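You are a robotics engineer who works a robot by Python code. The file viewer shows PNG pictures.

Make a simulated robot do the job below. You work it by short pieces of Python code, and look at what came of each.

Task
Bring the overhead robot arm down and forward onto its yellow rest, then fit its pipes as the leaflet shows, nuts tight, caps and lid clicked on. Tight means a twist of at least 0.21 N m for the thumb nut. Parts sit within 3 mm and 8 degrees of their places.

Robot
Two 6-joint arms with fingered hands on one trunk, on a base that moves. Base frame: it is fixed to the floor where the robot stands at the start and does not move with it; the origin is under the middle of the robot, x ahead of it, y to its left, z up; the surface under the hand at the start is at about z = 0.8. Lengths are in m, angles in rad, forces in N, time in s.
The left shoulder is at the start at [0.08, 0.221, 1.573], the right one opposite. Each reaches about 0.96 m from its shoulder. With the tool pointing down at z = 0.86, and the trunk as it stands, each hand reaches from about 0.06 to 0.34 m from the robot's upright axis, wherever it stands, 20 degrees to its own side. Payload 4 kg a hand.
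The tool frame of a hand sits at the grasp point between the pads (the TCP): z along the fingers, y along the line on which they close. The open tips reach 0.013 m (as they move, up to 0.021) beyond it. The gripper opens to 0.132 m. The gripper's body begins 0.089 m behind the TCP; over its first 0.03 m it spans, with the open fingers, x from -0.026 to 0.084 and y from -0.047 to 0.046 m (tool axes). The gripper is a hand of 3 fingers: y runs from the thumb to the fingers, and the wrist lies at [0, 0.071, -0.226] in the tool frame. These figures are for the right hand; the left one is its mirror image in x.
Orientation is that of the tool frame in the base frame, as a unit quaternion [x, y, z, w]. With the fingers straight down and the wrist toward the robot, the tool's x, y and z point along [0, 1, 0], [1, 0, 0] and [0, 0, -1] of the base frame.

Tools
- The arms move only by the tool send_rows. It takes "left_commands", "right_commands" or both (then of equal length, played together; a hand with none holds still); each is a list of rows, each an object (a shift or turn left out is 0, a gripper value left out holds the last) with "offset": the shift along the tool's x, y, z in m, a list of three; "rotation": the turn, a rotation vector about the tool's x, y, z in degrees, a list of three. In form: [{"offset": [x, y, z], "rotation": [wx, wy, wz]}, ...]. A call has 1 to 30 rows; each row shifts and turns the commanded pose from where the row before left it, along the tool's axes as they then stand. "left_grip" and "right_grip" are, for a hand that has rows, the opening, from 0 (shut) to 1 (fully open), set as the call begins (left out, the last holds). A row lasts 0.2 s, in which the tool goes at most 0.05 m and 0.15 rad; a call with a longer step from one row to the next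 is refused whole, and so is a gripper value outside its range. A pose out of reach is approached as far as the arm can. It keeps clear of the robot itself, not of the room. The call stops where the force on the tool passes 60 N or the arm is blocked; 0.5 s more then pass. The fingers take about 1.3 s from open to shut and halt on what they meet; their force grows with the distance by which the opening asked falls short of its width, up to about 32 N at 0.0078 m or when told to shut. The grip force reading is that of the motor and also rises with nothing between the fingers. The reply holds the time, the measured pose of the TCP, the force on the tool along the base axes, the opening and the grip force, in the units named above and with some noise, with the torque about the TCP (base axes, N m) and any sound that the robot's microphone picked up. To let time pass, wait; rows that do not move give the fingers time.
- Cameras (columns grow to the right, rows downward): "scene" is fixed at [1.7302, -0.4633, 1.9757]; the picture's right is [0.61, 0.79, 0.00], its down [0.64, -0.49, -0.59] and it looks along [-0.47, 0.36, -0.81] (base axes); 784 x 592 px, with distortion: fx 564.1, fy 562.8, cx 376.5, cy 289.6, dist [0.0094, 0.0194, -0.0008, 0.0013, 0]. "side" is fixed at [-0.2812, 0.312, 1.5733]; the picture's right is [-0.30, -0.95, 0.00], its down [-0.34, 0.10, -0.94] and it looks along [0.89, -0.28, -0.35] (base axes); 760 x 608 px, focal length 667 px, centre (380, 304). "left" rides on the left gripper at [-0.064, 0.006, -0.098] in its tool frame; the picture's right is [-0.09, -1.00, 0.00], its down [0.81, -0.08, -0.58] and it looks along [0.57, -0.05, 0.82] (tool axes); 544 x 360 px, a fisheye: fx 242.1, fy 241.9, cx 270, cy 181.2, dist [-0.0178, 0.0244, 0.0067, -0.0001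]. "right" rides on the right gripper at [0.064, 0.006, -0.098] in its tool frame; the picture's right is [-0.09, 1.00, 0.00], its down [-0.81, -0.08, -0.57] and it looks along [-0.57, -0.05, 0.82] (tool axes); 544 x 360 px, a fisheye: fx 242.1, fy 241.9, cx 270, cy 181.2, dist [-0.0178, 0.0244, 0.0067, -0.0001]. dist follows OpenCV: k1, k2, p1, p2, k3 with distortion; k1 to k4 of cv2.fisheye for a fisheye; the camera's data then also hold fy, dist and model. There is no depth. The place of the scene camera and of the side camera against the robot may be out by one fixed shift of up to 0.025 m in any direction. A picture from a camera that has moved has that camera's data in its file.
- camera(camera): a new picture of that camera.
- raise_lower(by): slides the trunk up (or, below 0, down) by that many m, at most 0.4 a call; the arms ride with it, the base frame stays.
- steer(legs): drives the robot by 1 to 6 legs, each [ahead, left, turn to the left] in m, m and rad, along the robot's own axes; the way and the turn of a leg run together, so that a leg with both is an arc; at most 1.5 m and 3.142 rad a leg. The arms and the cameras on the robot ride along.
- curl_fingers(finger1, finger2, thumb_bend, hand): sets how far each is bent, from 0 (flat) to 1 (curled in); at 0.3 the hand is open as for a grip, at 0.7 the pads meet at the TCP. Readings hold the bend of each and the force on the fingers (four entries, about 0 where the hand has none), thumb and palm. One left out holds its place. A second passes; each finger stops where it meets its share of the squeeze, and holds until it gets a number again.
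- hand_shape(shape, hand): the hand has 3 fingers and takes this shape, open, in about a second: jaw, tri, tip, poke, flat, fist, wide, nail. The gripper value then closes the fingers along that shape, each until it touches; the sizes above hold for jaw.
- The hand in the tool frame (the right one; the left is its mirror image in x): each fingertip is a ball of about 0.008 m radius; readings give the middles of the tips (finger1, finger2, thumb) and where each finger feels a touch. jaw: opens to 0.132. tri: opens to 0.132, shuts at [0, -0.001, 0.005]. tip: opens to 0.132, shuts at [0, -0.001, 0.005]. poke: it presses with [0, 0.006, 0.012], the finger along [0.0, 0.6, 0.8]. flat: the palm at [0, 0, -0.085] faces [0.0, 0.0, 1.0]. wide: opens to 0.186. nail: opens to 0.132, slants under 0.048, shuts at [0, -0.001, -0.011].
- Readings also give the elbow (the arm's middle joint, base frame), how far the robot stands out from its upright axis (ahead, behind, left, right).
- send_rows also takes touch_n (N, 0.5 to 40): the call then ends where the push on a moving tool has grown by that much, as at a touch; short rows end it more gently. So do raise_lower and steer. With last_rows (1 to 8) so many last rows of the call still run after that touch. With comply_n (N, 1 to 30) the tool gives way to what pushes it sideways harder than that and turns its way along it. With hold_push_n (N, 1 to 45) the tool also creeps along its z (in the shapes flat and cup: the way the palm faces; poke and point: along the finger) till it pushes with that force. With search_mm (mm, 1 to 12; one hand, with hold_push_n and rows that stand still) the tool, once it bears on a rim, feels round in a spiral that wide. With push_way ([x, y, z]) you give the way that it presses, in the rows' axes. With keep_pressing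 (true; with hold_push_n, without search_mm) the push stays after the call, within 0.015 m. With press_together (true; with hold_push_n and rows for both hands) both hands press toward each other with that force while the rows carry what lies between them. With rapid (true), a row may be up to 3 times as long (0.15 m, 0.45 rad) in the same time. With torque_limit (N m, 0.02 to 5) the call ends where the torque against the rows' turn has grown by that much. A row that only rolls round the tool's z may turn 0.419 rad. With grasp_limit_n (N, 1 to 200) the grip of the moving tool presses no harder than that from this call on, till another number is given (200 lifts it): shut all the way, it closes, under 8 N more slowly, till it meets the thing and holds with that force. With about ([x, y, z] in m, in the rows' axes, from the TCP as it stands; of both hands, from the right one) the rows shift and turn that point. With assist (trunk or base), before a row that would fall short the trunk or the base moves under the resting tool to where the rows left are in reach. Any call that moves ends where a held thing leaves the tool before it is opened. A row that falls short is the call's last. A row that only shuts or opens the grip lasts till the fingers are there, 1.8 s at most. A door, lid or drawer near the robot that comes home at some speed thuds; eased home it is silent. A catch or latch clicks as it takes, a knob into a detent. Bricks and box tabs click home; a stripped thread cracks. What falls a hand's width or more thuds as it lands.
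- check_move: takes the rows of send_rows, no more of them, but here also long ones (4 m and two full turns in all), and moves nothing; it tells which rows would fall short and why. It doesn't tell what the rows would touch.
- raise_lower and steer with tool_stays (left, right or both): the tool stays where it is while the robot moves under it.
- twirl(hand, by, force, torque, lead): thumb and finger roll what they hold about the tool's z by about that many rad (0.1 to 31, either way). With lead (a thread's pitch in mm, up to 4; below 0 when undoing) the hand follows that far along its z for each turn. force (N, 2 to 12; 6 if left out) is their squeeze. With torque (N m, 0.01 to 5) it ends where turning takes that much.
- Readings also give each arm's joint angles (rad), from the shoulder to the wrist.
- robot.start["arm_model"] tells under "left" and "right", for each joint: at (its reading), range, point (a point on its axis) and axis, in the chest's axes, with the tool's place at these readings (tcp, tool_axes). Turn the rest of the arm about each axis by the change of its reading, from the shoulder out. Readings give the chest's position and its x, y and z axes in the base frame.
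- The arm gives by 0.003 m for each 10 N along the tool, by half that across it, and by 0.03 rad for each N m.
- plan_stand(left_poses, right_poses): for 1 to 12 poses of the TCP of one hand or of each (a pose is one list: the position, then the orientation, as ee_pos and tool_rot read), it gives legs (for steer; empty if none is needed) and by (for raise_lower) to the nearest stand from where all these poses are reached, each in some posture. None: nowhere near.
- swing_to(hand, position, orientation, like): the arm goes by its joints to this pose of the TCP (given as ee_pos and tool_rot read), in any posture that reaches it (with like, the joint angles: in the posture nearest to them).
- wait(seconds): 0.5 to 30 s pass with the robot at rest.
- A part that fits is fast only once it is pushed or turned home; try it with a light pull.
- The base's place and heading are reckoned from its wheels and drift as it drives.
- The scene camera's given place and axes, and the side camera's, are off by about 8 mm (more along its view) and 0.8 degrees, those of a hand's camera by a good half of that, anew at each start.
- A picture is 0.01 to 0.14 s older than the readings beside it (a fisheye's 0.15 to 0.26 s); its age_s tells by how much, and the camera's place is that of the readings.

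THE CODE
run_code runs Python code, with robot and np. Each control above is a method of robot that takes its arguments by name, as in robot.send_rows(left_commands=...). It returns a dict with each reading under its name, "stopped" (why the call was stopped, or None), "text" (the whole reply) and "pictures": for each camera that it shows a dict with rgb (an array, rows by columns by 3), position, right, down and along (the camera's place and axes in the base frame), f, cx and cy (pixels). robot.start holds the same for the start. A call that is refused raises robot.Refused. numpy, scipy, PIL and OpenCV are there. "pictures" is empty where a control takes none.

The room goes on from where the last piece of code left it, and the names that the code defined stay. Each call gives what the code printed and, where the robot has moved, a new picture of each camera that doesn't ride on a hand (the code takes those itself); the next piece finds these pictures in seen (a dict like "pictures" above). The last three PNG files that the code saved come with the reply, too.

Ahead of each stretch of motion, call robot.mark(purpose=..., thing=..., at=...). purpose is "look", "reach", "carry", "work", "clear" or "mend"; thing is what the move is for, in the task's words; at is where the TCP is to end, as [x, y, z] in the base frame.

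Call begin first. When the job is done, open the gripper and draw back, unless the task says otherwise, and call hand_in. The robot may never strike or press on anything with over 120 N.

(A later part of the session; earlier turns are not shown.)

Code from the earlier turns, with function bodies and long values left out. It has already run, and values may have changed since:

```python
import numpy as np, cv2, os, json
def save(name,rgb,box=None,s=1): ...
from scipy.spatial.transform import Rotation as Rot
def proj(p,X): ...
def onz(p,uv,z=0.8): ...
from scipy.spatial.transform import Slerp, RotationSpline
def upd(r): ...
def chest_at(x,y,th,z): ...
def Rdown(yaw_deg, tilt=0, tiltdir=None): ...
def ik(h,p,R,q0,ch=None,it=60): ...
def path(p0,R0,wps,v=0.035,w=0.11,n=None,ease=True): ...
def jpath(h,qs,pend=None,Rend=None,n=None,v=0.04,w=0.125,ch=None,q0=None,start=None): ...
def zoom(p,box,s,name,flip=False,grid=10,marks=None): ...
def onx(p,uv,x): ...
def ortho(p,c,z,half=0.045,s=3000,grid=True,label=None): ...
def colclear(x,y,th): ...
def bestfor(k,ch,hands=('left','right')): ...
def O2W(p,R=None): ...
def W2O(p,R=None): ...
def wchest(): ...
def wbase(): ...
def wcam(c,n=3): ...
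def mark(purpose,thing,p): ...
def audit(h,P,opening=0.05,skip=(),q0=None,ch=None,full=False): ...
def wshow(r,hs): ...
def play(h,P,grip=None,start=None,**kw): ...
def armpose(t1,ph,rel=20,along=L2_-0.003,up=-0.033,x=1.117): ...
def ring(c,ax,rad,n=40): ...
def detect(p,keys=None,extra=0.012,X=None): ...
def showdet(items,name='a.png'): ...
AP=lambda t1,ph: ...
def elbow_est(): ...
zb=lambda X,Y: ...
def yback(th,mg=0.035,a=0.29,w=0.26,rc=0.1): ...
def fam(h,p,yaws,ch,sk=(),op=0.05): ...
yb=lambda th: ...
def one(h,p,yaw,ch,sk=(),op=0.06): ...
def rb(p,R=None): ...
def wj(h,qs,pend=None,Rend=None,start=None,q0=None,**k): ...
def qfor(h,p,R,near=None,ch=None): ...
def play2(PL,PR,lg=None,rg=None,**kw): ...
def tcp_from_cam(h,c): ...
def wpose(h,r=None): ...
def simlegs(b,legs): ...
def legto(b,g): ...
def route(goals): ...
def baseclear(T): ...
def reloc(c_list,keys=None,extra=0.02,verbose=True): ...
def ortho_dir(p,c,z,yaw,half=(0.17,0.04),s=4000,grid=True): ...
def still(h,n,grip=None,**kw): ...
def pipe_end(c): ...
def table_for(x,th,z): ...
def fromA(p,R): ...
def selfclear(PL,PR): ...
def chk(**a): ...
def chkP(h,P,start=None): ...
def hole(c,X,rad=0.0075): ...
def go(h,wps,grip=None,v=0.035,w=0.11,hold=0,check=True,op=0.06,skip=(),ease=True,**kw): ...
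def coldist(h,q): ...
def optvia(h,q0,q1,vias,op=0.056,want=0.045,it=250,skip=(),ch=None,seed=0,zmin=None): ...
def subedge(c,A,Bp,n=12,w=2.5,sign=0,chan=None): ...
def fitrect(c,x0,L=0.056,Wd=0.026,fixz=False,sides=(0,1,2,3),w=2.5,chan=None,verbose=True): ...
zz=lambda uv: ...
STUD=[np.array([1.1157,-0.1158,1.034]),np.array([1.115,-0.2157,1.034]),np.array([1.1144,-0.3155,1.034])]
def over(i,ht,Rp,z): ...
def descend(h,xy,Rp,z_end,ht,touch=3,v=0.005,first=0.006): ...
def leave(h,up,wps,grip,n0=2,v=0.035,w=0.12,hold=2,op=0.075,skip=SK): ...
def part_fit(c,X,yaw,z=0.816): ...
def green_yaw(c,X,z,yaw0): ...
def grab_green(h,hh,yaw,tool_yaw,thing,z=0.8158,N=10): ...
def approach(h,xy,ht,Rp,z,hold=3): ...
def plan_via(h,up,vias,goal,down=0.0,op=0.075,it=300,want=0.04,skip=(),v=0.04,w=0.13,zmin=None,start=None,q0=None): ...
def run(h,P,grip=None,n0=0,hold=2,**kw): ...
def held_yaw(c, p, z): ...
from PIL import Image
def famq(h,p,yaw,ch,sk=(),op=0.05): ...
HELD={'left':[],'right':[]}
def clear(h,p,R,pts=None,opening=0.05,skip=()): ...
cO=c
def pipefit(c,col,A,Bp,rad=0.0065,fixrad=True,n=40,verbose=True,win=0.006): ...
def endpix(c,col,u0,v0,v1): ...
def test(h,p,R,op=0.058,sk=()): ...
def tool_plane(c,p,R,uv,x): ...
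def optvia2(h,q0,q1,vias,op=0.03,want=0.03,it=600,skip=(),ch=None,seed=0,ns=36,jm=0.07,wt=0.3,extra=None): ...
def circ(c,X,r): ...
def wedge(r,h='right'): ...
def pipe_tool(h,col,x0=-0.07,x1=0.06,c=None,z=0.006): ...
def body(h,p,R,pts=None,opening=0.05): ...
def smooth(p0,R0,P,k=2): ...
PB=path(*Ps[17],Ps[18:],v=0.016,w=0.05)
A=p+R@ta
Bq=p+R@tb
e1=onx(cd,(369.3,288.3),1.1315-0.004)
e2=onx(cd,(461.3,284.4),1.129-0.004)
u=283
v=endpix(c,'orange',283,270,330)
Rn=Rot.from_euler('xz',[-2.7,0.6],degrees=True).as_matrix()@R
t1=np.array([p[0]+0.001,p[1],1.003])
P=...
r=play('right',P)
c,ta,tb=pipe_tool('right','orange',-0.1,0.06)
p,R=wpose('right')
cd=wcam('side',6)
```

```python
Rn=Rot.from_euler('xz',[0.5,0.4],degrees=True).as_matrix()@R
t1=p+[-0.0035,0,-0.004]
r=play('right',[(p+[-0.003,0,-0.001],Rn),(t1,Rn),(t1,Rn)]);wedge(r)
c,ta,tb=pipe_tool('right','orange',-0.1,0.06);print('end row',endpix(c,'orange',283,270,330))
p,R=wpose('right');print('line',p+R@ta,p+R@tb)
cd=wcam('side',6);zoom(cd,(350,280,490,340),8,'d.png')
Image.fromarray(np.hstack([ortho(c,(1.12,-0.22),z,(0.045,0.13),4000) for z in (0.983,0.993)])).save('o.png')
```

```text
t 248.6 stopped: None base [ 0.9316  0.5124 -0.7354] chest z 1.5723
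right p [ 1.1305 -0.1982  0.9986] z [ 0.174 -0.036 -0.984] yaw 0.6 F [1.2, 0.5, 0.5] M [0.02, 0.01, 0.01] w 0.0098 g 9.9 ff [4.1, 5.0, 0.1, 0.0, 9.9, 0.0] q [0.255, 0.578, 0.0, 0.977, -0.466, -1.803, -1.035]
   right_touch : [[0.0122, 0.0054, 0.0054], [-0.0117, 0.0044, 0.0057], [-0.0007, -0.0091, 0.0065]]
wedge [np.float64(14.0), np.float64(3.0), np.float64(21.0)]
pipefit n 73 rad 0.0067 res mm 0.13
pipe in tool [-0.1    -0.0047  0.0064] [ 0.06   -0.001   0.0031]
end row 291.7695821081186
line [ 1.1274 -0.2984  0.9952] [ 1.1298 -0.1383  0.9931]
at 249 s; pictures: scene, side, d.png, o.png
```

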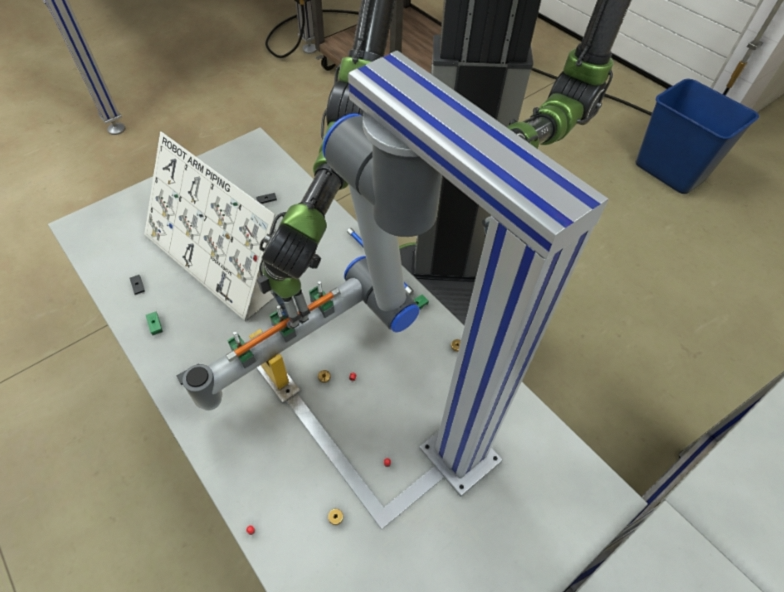

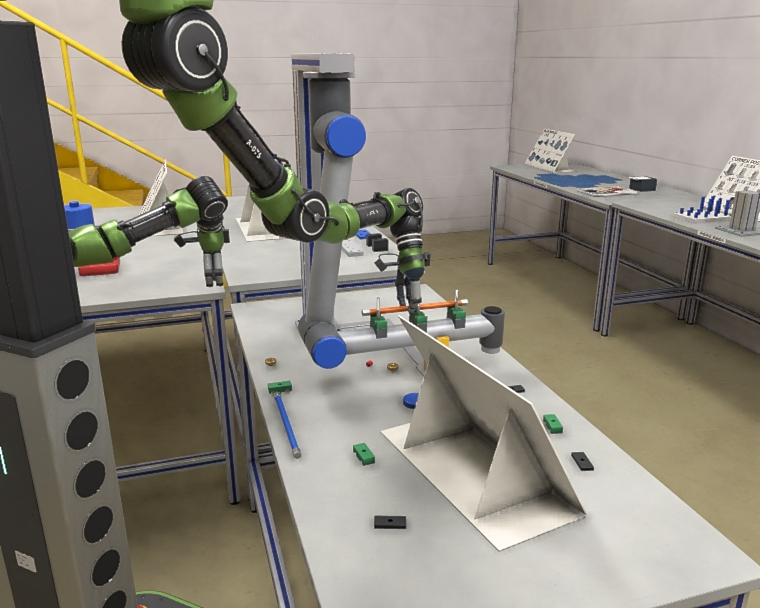

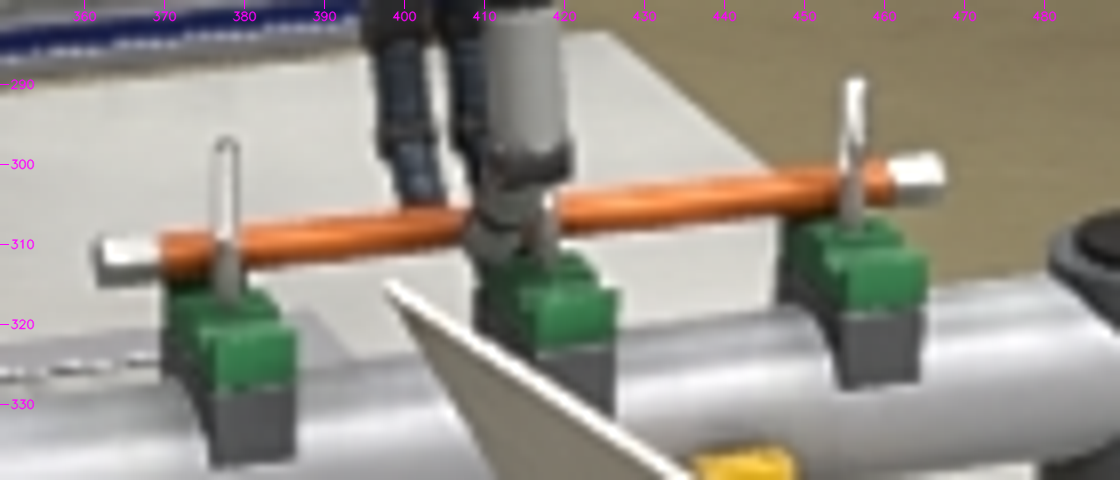

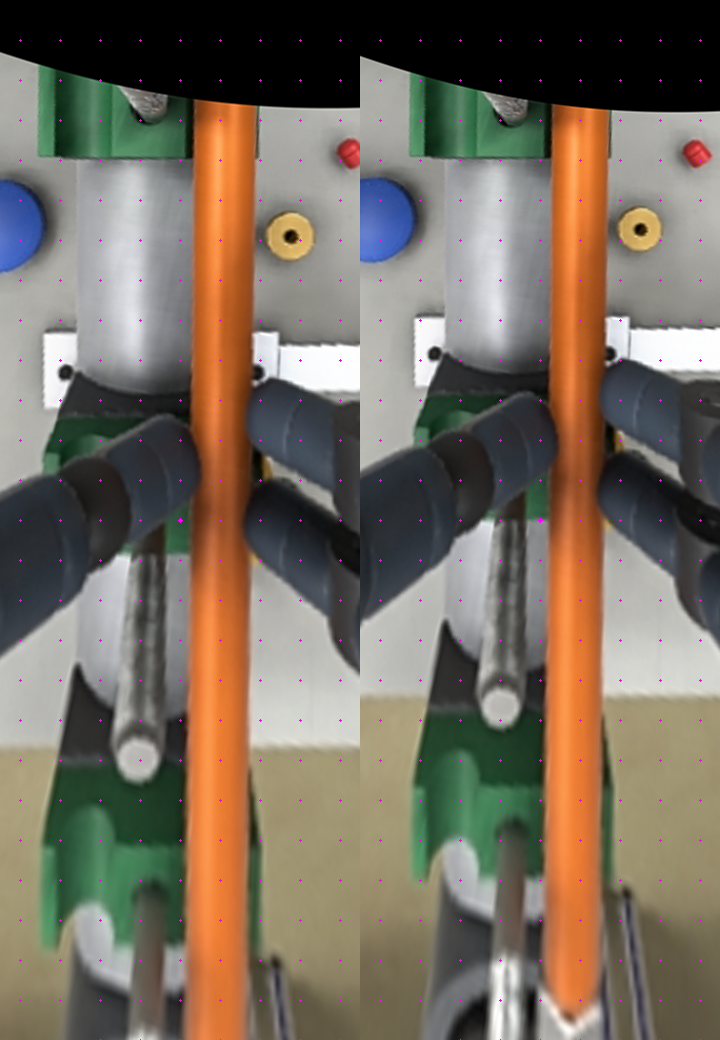

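```python
Rn=Rot.from_euler('yz',[4,0.5],degrees=True).as_matrix()@R
Rm=Slerp([0,1],Rot.from_matrix([R,Rn]))(0.6).as_matrix()
P=[(p+[0.0002,0.0003,-0.0008],Rm),(p+[0.0004,0.0006,-0.002],Rn),(p+[0.0004,0.0006,-0.004],Rn),(p+[0.0004,0.0006,-0.006],Rn)]
r=play('right',P,touch_n=2.5);wedge(r)
c=wcam('right',2);print('end row',endpix(c,'orange',283,270,330))
cd=wcam('side',6);zoom(cd,(350,280,490,340),8,'d.png')
Image.fromarray(np.hstack([ortho(c,(1.12,-0.22),z,(0.045,0.13),4000) for z in (0.983,0.990)])).save('o.png')
```

```text
t 249.9 stopped: stopped in row 4 (right hand): the force on the tool changed by as much as was asked; the commanded pose now lies on the row's line, as far along as the tool got base [ 0.9315  0.5124 -0.7354] chest z 1.5723
right p [ 1.131  -0.1986  0.9985] z [ 0.114 -0.034 -0.993] yaw 1.2 F [-0.7, -0.8, 1.6] M [0.01, 0.02, -0.01] w 0.01 g 10.2 ff [4.3, 4.8, 0.0, 0.0, 10.6, 0.0] q [0.232, 0.609, 0.0, 0.915, -0.511, -1.813, -1.021]
   right_touch : [[0.0123, 0.0051, 0.0058], [-0.0107, 0.0048, 0.0057], [-0.0006, -0.0092, 0.0068]]
   stopped in row 4 (right hand) : the force on the tool changed by as much as was asked; the commanded pose now lies on the row's line, as far along as the tool got
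wedge [np.float64(16.0), np.float64(3.0), np.float64(36.0)]
end row 291.6811166091983
at 250 s; pictures: scene, side, d.png, o.png
```

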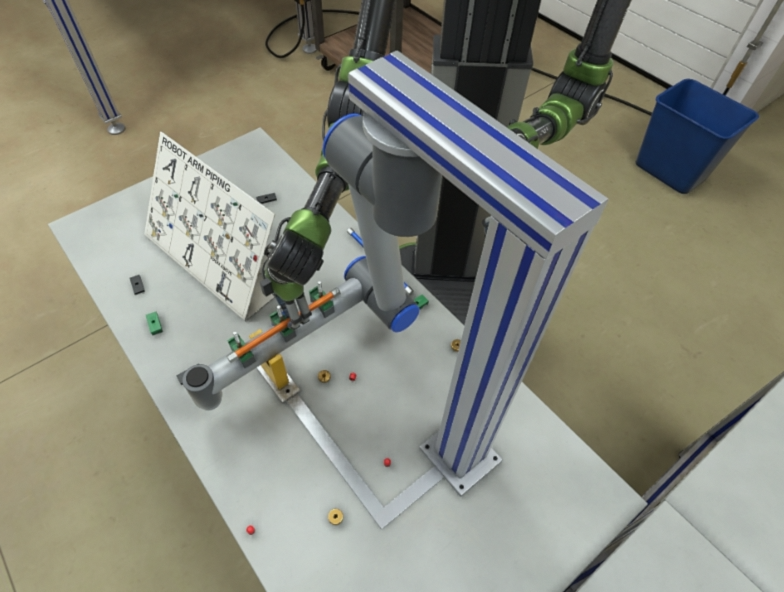

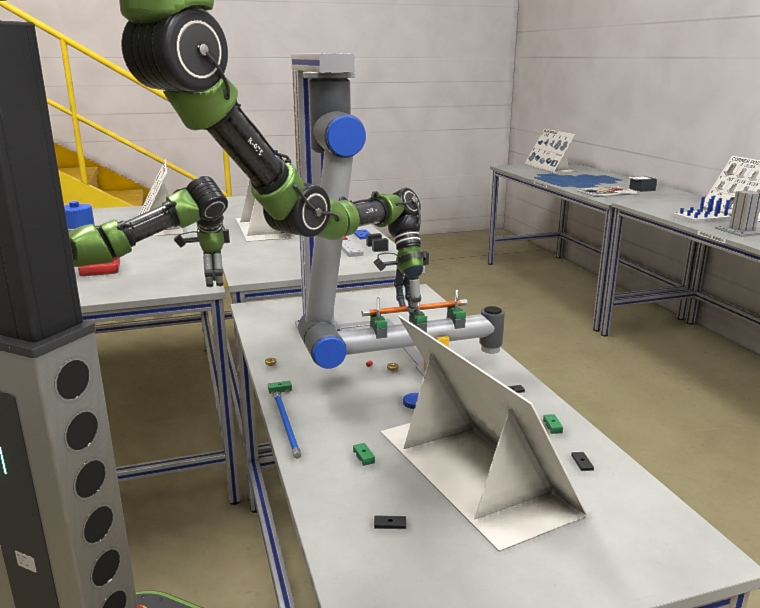

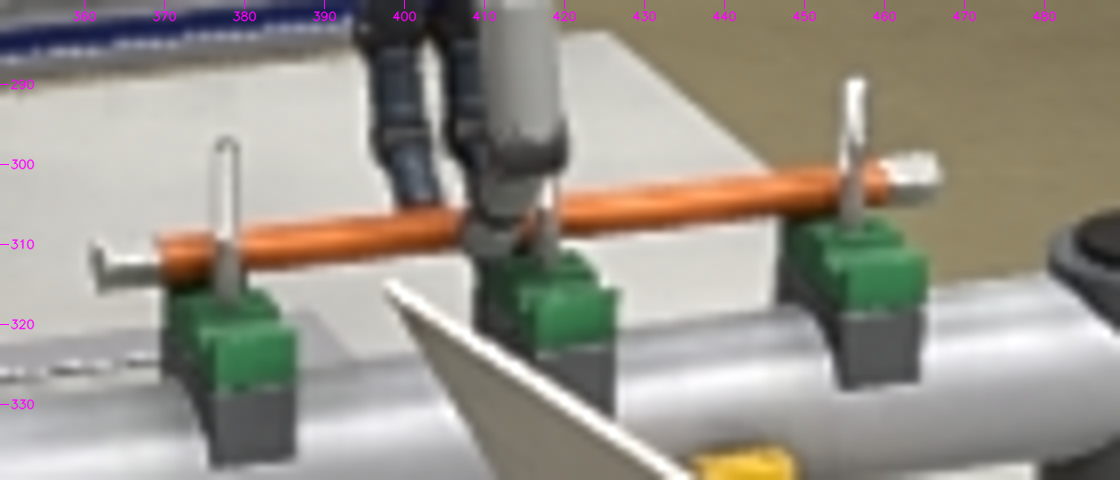

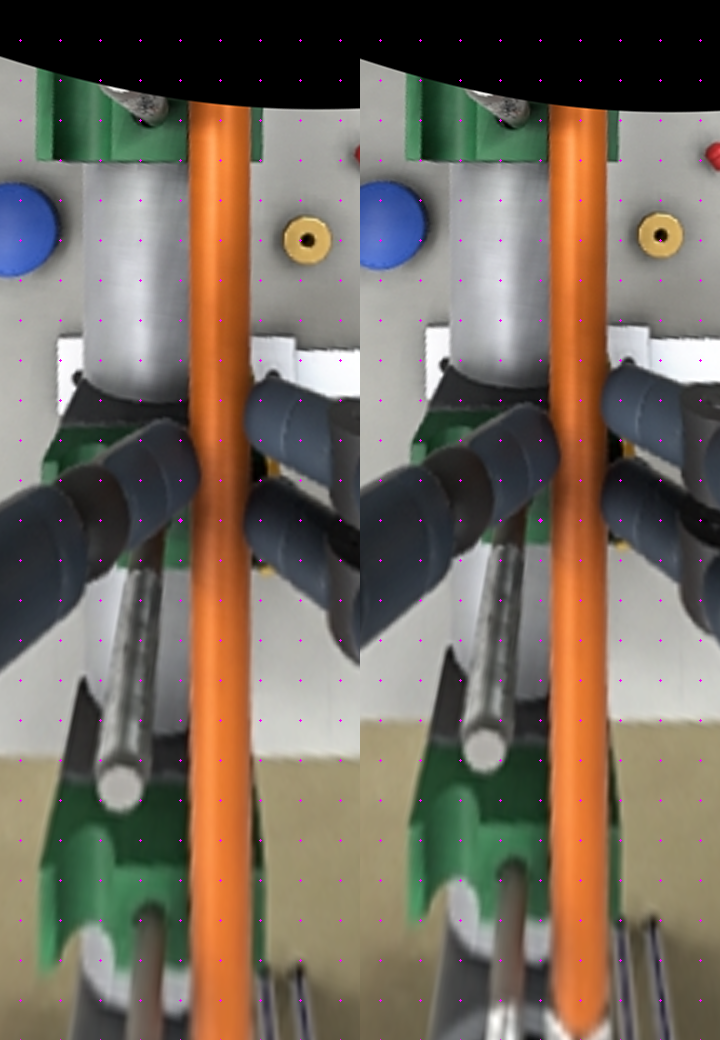

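```python
mark('clear','orange pipe',p+[0,0,0.07])
r=upd(robot.send_rows(right_commands=[{'offset':[0,0,-0.0008]},{},{}],right_grip=0.14));wshow(r,['right'])
c=wcam('right',3);HELD['right']=[]
cd=wcam('side',8);zoom(cd,(350,280,490,340),8,'d.png')
Image.fromarray(np.hstack([ortho(c,(1.12,-0.22),z,(0.045,0.13),4000) for z in (0.983,)])).save('o.png');save('r0.png',c['rgb'],s=2)
```

```text
t 251.2 stopped: None base [ 0.9316  0.5124 -0.7354] chest z 1.5723
right p [ 1.1317 -0.1983  0.999 ] z [ 0.109 -0.038 -0.993] yaw 1.1 F [-0.5, 0.4, 0.3] M [0.0, 0.02, 0.01] w 0.0185 g 0.1 ff [0.0, 0.1, 0.0, 0.1, 0.2, 0.0] q [0.23, 0.607, 0.0, 0.918, -0.518, -1.815, -1.019]
   left_mean force : [-0.07, -0.58, 0.31]
   right_mean force : [0.1, 0.04, 0.46]
at 251 s; pictures: scene, side, d.png, o.png, r0.png
```

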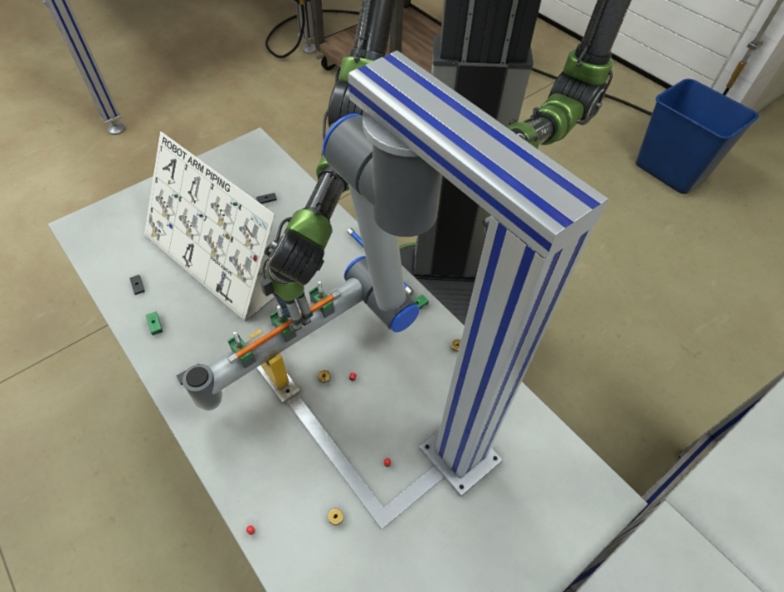

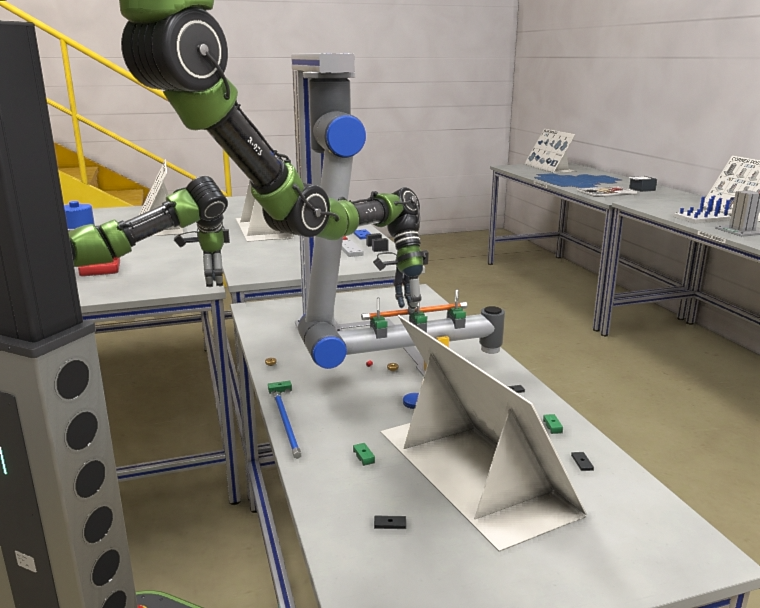

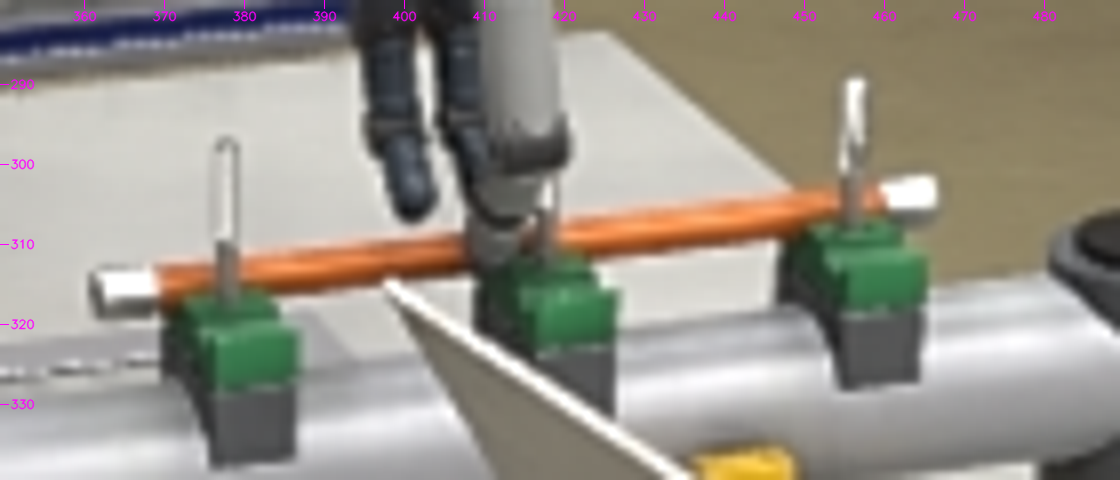

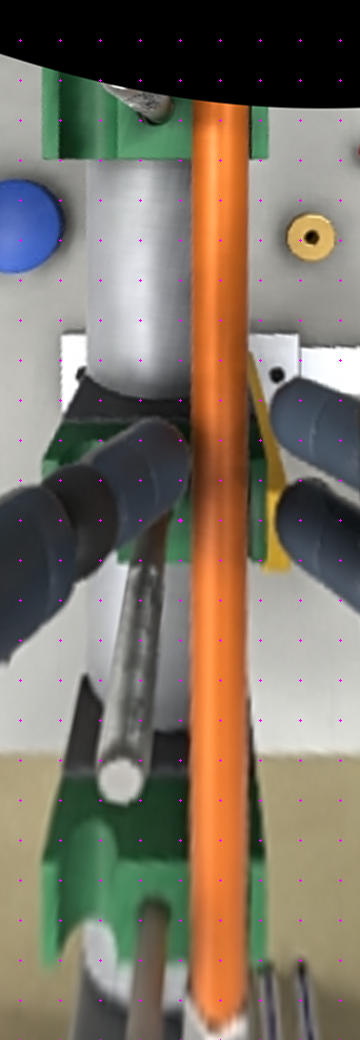

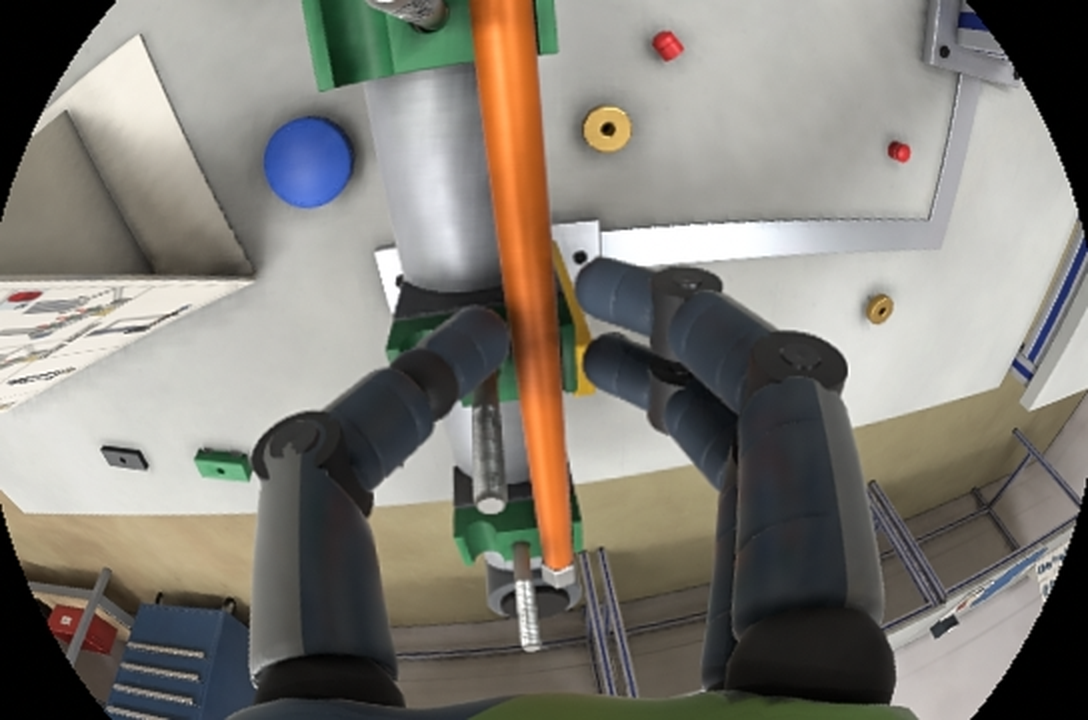

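```python
def side_ends(cd,col,x,z,y0=-0.216):
    ys=np.linspace(y0-0.16,y0+0.16,1281);im=cd['rgb'].astype(np.float32)
    F=(im[...,0]-im[...,2]) if col=='orange' else (im[...,2]-im[...,0]);out=[]
    for dz in (-0.002,0,0.002):
        uv=proj(cd,np.c_[np.full_like(ys,x-0.006),ys,np.full_like(ys,z+dz+0.0025)+(ys-y0)*0.0115]).astype(np.float32)
        f=cv2.remap(F,uv[None,:,0],uv[None,:,1],cv2.INTER_CUBIC)[0];th=0.5*np.percentile(f,70);k=np.where(f>th)[0];out.append((ys[k[0]],ys[k[-1]]))
    o=np.mean(out,0);print(col,'ends',np.round(out,4).tolist(),'centre',o.mean().round(4),'len',(o[1]-o[0]).round(4))
side_ends(cd,'orange',1.1315,0.984)
a,b,_=pipefit(cO,'blue',(0.89,0.133,0.8085),(1.10,0.133,0.8085),fixrad=False);print(a,b)
print(onz(cd,(296.0,449.5),0.81),onz(cd,(278.6,395),0.81),onz(cO,(634/2,503/2),0.815),onz(cO,(618/2,654/2),0.815))
ch=chest_at(*wbase(),1.586)
for z in (0.90,0.87,0.813): print(z,test('right',(1.02,0.133,z),Rdown(-90),op=0.03))
for z in (1.07,0.995): print(z,test('right',(1.0985,-0.237,z),Rdown(180),op=0.012))
p,R=wpose('right');s0=(p+[0,0.003,0.06],Rot.from_euler('y',-3,degrees=True).as_matrix()@R);qa=qfor('right',*s0,ch=ch);print(qa)
Hb=np.array([1.02,0.133,0.868]);Rb=Rdown(-90);qb=qfor('right',Hb,Rb,near=[0.3,-0.4,0,1.9,0,-1.8,0.7],ch=ch);print(qb)
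V0=[ik('right',np.array(a),Rr,qa*(1-s)+qb*s,ch)[0] for s,a,Rr in ((0.2,(1.07,-0.175,1.07),Rdown(-15,15,-30)),(0.5,(1.01,-0.07,1.02),Rdown(-50,20,-50)),(0.8,(1.0,0.06,0.95),Rdown(-80,12,-55)))]
print(np.round(V0,2))
V=optvia2('right',qa,qb,V0,op=0.025,want=0.03,it=800,ns=32,wt=0.1,jm=0.07,ch=ch)
Pb=jpath('right',list(V)+[qb],Hb,Rb,ch=ch,q0=qa,start=s0,v=0.012,w=0.04)
pl=p+[0,0,0.014];Pfull=path(pl,R,smooth(pl,R,[(p+[0,0.001,0.03],R),(p+[0,0.002,0.046],R),s0]+Pb,2),v=0.032,w=0.12)
audit('right',Pfull,0.025,ch=ch,full=True)
```

```text
orange ends [[-0.3127, -0.0992], [-0.3325, -0.0992], [-0.333, -0.099]] centre -0.2126 len 0.2269
pipefit n 78 rad 0.00606 res mm 0.124
[0.89   0.1306 0.8085] [1.1    0.1278 0.8085]
[0.883  0.1321 0.81  ] [1.1262 0.127  0.81  ] [0.8784 0.1291 0.815 ] [1.1251 0.1291 0.815 ]
0.9 [(0.02, (0.037, 'fing-elbow'), 0.13, [0.19, -0.21, 0.0, 1.64, 0.44, -1.98, 0.71])]
0.87 [(0.1, (0.037, 'fing-elbow'), 0.138, [0.19, -0.19, 0.0, 1.53, 0.42, -1.9, 0.67])]
0.813 [(0.27, (0.035, 'hand-elbow'), 0.161, [0.19, -0.12, 0.0, 1.29, 0.41, -1.74, 0.6])]
1.07 [(0.52, (0.027, 'fing-s2'), 0.387, [0.5, 0.52, 0.0, 1.22, 0.66, -1.49, 1.93])]
0.995 [(0.7, (-0.001, 'fing-c2'), 0.392, [0.5, 0.53, 0.0, 0.97, 0.68, -1.31, 1.79])]
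[ 0.2457  0.5642  0.      1.1267 -0.498  -1.9294 -1.1041]
[ 0.1866 -0.1883  0.      1.5225  0.4222 -1.8947  0.6682]
[[ 0.35  0.39  0.    1.45 -0.42 -2.01 -0.96]
 [ 0.41  0.03  0.    1.79 -0.11 -2.01 -0.32]
 [ 0.35 -0.22  0.    1.82  0.25 -2.01  0.35]]
cost 1.751 minclear 0.024
0 [ 1.132 -0.197  1.029] [ 0.23  0.6   0.    0.97 -0.52 -1.86 -1.05] 0.0 (0.006, 'fing-s2')
1 [ 1.131 -0.197  1.06 ] [ 0.24  0.56  0.    1.13 -0.5  -1.93 -1.1 ] 0.0 (0.016, 'fing-s2')
2 [ 1.126 -0.207  1.087] [ 0.27  0.51  0.    1.3  -0.49 -1.94 -1.09] 0.0 (0.036, 'fing-s2')
3 [ 1.114 -0.206  1.101] [ 0.29  0.44  0.    1.45 -0.46 -1.94 -1.04] 0.0 (0.037, 'fore-sh')
4 [ 1.093 -0.189  1.091] [ 0.32  0.34  0.    1.57 -0.43 -1.94 -0.97] 0.0 (0.046, 'wrist-sh')
5 [ 1.077 -0.171  1.072] [ 0.33  0.27  0.    1.61 -0.4  -1.94 -0.92] 0.0 (0.046, 'fing-s2')
6 [ 1.063 -0.151  1.051] [ 0.34  0.21  0.    1.64 -0.37 -1.94 -0.87] 0.0 (0.032, 'fing-s1')
7 [ 1.05  -0.131  1.032] [ 0.36  0.15  0.    1.66 -0.34 -1.93 -0.82] 0.0 (0.029, 'fing-s1')
8 [ 1.038 -0.109  1.013] [ 0.37  0.09  0.    1.68 -0.31 -1.93 -0.77] 0.0 (0.031, 'fing-c1')
9 [ 1.026 -0.087  0.995] [ 0.38  0.04  0.    1.69 -0.28 -1.92 -0.72] 0.0 (0.036, 'fing-c1')
10 [ 1.014 -0.063  0.978] [ 0.39 -0.02  0.    1.71 -0.25 -1.92 -0.66] 0.0 (0.037, 'hand-leaf')
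11 [ 1.003 -0.039  0.962] [ 0.4  -0.08  0.    1.72 -0.21 -1.91 -0.6 ] 0.0 (0.036, 'fing-elbow')
12 [ 0.992 -0.013  0.947] [ 0.4  -0.13  0.    1.74 -0.17 -1.91 -0.52] 0.0 (0.03, 'fing-elbow')
13 [0.985 0.011 0.934] [ 0.41 -0.18  0.    1.74 -0.11 -1.91 -0.41] 0.0 (0.03, 'fing-elbow')
14 [0.985 0.025 0.926] [ 0.41 -0.21  0.    1.74 -0.04 -1.91 -0.29] 0.0 (0.031, 'fing-elbow')
15 [0.985 0.037 0.92 ] [ 0.41 -0.23  0.    1.74  0.02 -1.91 -0.17] 0.0 (0.033, 'fing-elbow')
16 [0.986 0.049 0.915] [ 0.4  -0.24  0.    1.74  0.09 -1.91 -0.05] 0.0 (0.035, 'fing-elbow')
17 [0.988 0.06  0.911] [ 0.39 -0.25  0.    1.73  0.16 -1.91  0.08] 0.0 (0.038, 'fing-elbow')
18 [0.99  0.069 0.908] [ 0.38 -0.25  0.    1.72  0.22 -1.92  0.21] 0.0 (0.04, 'fing-elbow')
19 [0.997 0.083 0.901] [ 0.35 -0.25  0.    1.69  0.29 -1.91  0.36] 0.0 (0.036, 'fing-elbow')
20 [1.008 0.106 0.885] [ 0.28 -0.22  0.    1.62  0.36 -1.91  0.51] 0.0 (0.031, 'fing-elbow')
21 [1.016 0.124 0.873] [ 0.22 -0.2   0.    1.55  0.4  -1.9   0.62] 0.0 (0.034, 'fing-elbow')
22 [1.02  0.133 0.868] [ 0.19 -0.19  0.    1.52  0.42 -1.89  0.67] 0.0 (0.038, 'fing-elbow')
right rows 23 ikerr 0.0 jointmargin 0.07 max dq 0.16 clear (0.006, 'fing-s2', 0) qend [ 0.19 -0.19  0.    1.52  0.42 -1.89  0.67]
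at 251 s; pictures: none, as the robot has not moved
```

```python
mark('clear','orange pipe',p+[0,0,0.07])
r=upd(robot.raise_lower(by=0.013));wshow(r,['right']);ch=wchest()
p,R=wpose('right')
Hb=np.array([1.023,0.129,0.866]);Rb=Rdown(-90.8)
Pf=path(p,R,Pfull[:-3]+[(Hb+[-0.01,-0.022,0.016],Pfull[-3][1]),(Hb,Rb)],v=0.031,w=0.12)
audit('right',Pf[2:],0.025);assert chkP('right',Pf)
mark('reach','blue pipe',[1.023,0.129,0.814])
r=run('right',Pf,grip=0.17,hold=2)
c=wcam('right',3);save('r0.png',c['rgb'],s=2)
a,b,_=pipefit(c,'blue',(0.89,0.130,0.8085),(1.09,0.128,0.8085),fixrad=False);print(a,b)
Image.fromarray(ortho_dir(c,(1.0,0.129),0.8085,0,(0.16,0.06),3500)).save('o.png')
```

```text
t 252.1 stopped: None base [ 0.9315  0.5124 -0.7354] chest z 1.5831
right p [ 1.1312 -0.1966  1.0114] z [ 0.109 -0.039 -0.993] yaw 1.1 F [-0.5, -0.1, 0.9] M [-0.03, 0.04, -0.03] w 0.0188 g 0.1 ff [0.0, 0.0, 0.1, 0.1, 0.0, 0.0] q [0.23, 0.606, 0.0, 0.93, -0.52, -1.824, -1.025]
right rows 21 ikerr 0.0 jointmargin 0.06 max dq 0.16 clear (0.028, 'fing-elbow', 18) qend [ 0.19 -0.17  0.    1.5   0.43 -1.89  0.69]
t 257.7 stopped: None base [ 0.9316  0.5124 -0.7354] chest z 1.584
right p [1.0236 0.1306 0.8693] z [ 0.001  0.004 -1.   ] yaw -90.9 F [-0.2, -0.5, 0.6] M [-0.01, -0.01, -0.02] w 0.0235 g 0.0 ff [0.0, 0.0, 0.1, 0.1, 0.0, 0.1] q [0.19, -0.175, 0.0, 1.527, 0.435, -1.908, 0.688]
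   left_mean force : [0.07, 0.36, -0.16]
   right_mean force : [0.25, -0.02, 0.02]
pipefit n 80 rad 0.00649 res mm 0.06
[0.89   0.135  0.8085] [1.0901 0.1332 0.8085]
at 258 s; pictures: scene, side, r0.png, o.png
```

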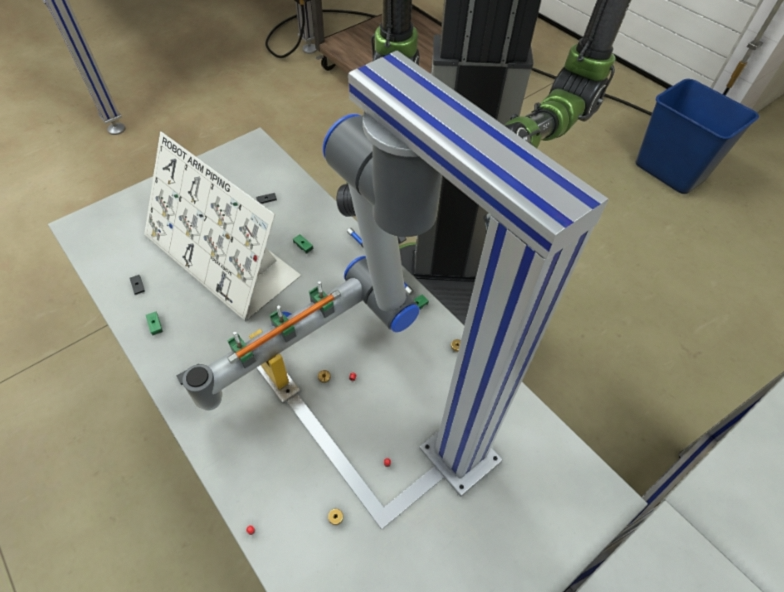

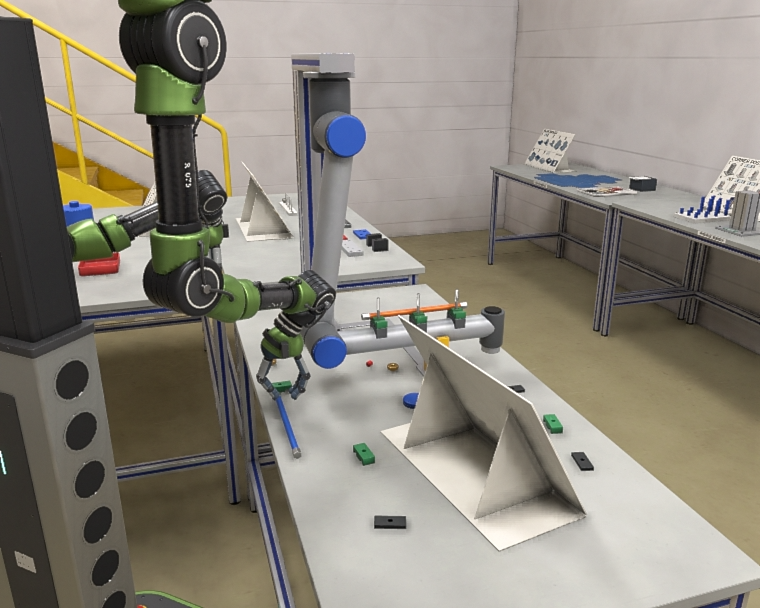

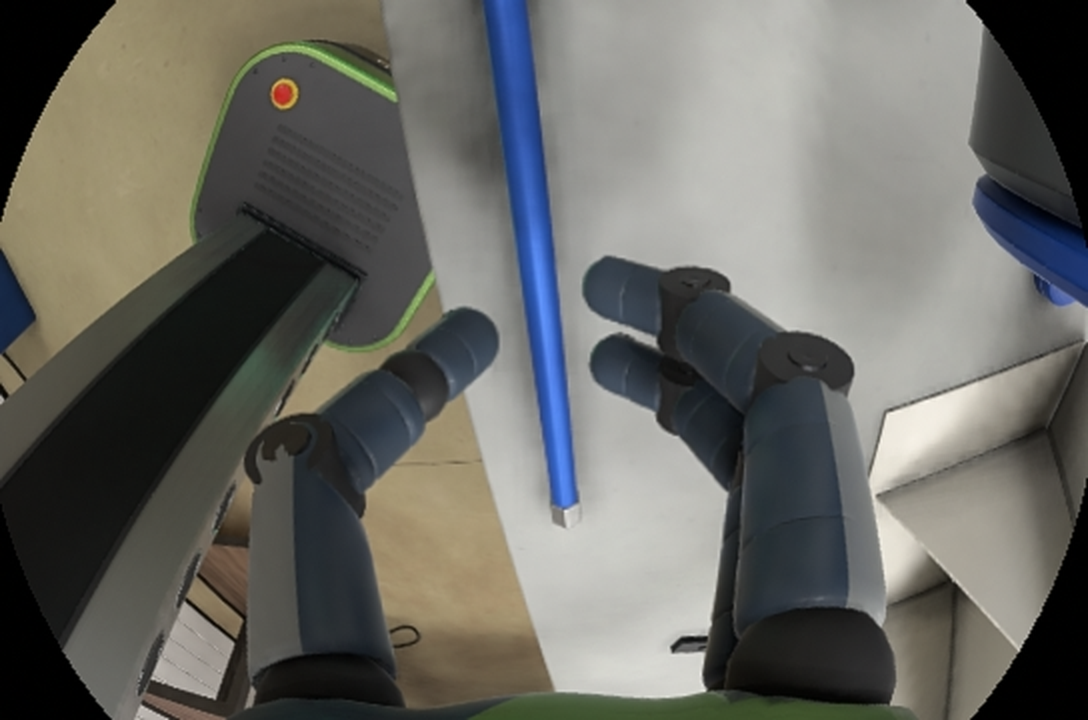

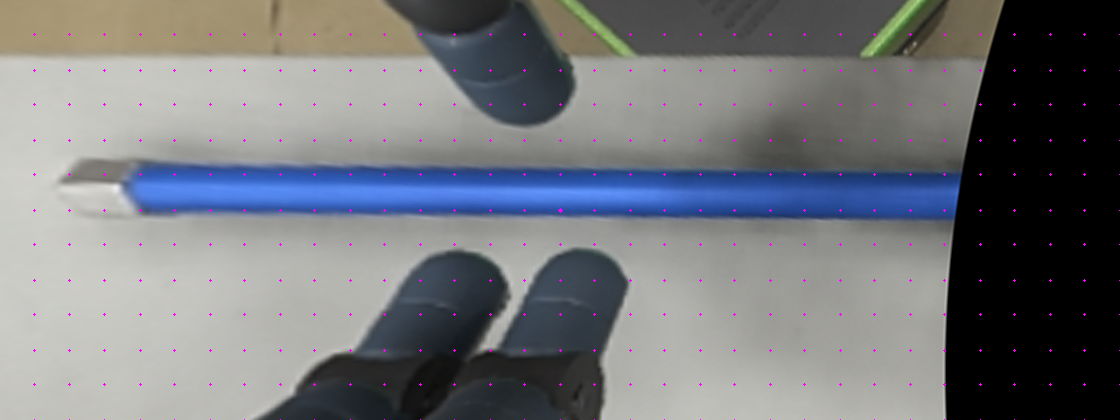

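```python
Rb=Rdown(-90.5);tg=np.array([1.0205,0.1333,0.8165])
r=go('right',[(tg+[0,0,0.018],Rb),(tg,Rb)],v=0.018,op=0.024,hold=1)
c=wcam('right',2);p,R=wpose('right')
a,b,_=pipefit(c,'blue',(0.89,0.135,0.8085),(1.085,0.133,0.8085),fixrad=False);ta,tb=R.T@(a-p),R.T@(b-p);print(ta,tb)
dy=ta[1]+(tb[1]-ta[1])*(0-ta[0])/(tb[0]-ta[0])+0.0007;print('dy',dy)
r=upd(robot.send_rows(right_commands=[{'offset':[0,float(np.clip(dy,-0.003,0.003)) if abs(dy)>0.001 else 0,0]}]+[{} for _ in range(7)],hold_push_n=8));wshow(r,['right'])
r=still('right',3,grip=0,hold_push_n=7,grasp_limit_n=10);wedge(r)
c=wcam('right',3);save('r0.png',c['rgb'],s=2);print('end row',endpix(c,'blue',286,280,340))
```

```text
right rows 6 ikerr 0.0001 jointmargin 0.13 max dq 0.06 clear (0.037, 'fing-elbow', 0) qend [ 0.18 -0.11  0.    1.29  0.42 -1.75  0.62]
t 259.2 stopped: None base [ 0.9316  0.5124 -0.7354] chest z 1.584
right p [1.0189 0.1327 0.8153] z [-0.004 -0.002 -1.   ] yaw -90.4 F [-0.4, 0.3, -0.1] M [0.01, 0.01, 0.01] w 0.0235 g 0.1 ff [0.0, 0.0, 0.0, 0.1, 0.0, 0.1] q [0.187, -0.124, 0.0, 1.309, 0.407, -1.756, 0.614]
pipefit n 80 rad 0.00641 res mm 0.061
[-0.1288 -0.0013  0.0074] [ 0.0662 -0.0006  0.0066]
dy -0.00015155718136084634
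t 261.3 stopped: None base [ 0.9315  0.5124 -0.7354] chest z 1.5831
right p [1.0196 0.1316 0.8134] z [-0.003  0.    -1.   ] yaw -90.4 F [-1.2, -0.3, 13.5] M [0.05, -0.02, 0.03] w 0.0225 g 0.1 ff [3.4, 2.4, 0.1, 0.0, 7.5, 0.0] q [0.188, -0.117, 0.0, 1.293, 0.407, -1.749, 0.611]
   left_mean force : [-0.14, -0.2, 0.03]
   right_mean force : [-0.62, -0.26, 7.46]
   right_touch : [[0.0125, 0.018, 0.0139], [-0.0093, 0.018, 0.014], [0.0019, -0.0217, 0.0144]]
t 262.5 stopped: None base [ 0.9316  0.5124 -0.7354] chest z 1.5833
right p [1.0196 0.1318 0.8131] z [-0.004 -0.    -1.   ] yaw -90.4 F [-0.4, 0.5, 3.5] M [-0.06, 0.0, 0.0] w 0.0115 g 9.9 ff [5.6, 5.3, 0.1, 0.1, 9.7, 0.1] q [0.187, -0.12, 0.0, 1.297, 0.407, -1.747, 0.611]
   left_mean force : [0.03, 0.05, -0.22]
   right_mean force : [-0.21, 0.07, 7.75]
   right_touch : [[0.0115, 0.0073, 0.0065], [-0.0112, 0.0071, 0.0074], [0.0005, -0.0092, 0.0064]]
  tips [[0.0119, 0.0114, 0.0048], [-0.0121, 0.0113, 0.0043], [0.0002, -0.0141, 0.0034]]
wedge [np.float64(23.0), np.float64(36.0), np.float64(31.0)]
end row 297.210133649095
at 263 s; pictures: scene, side, r0.png
```

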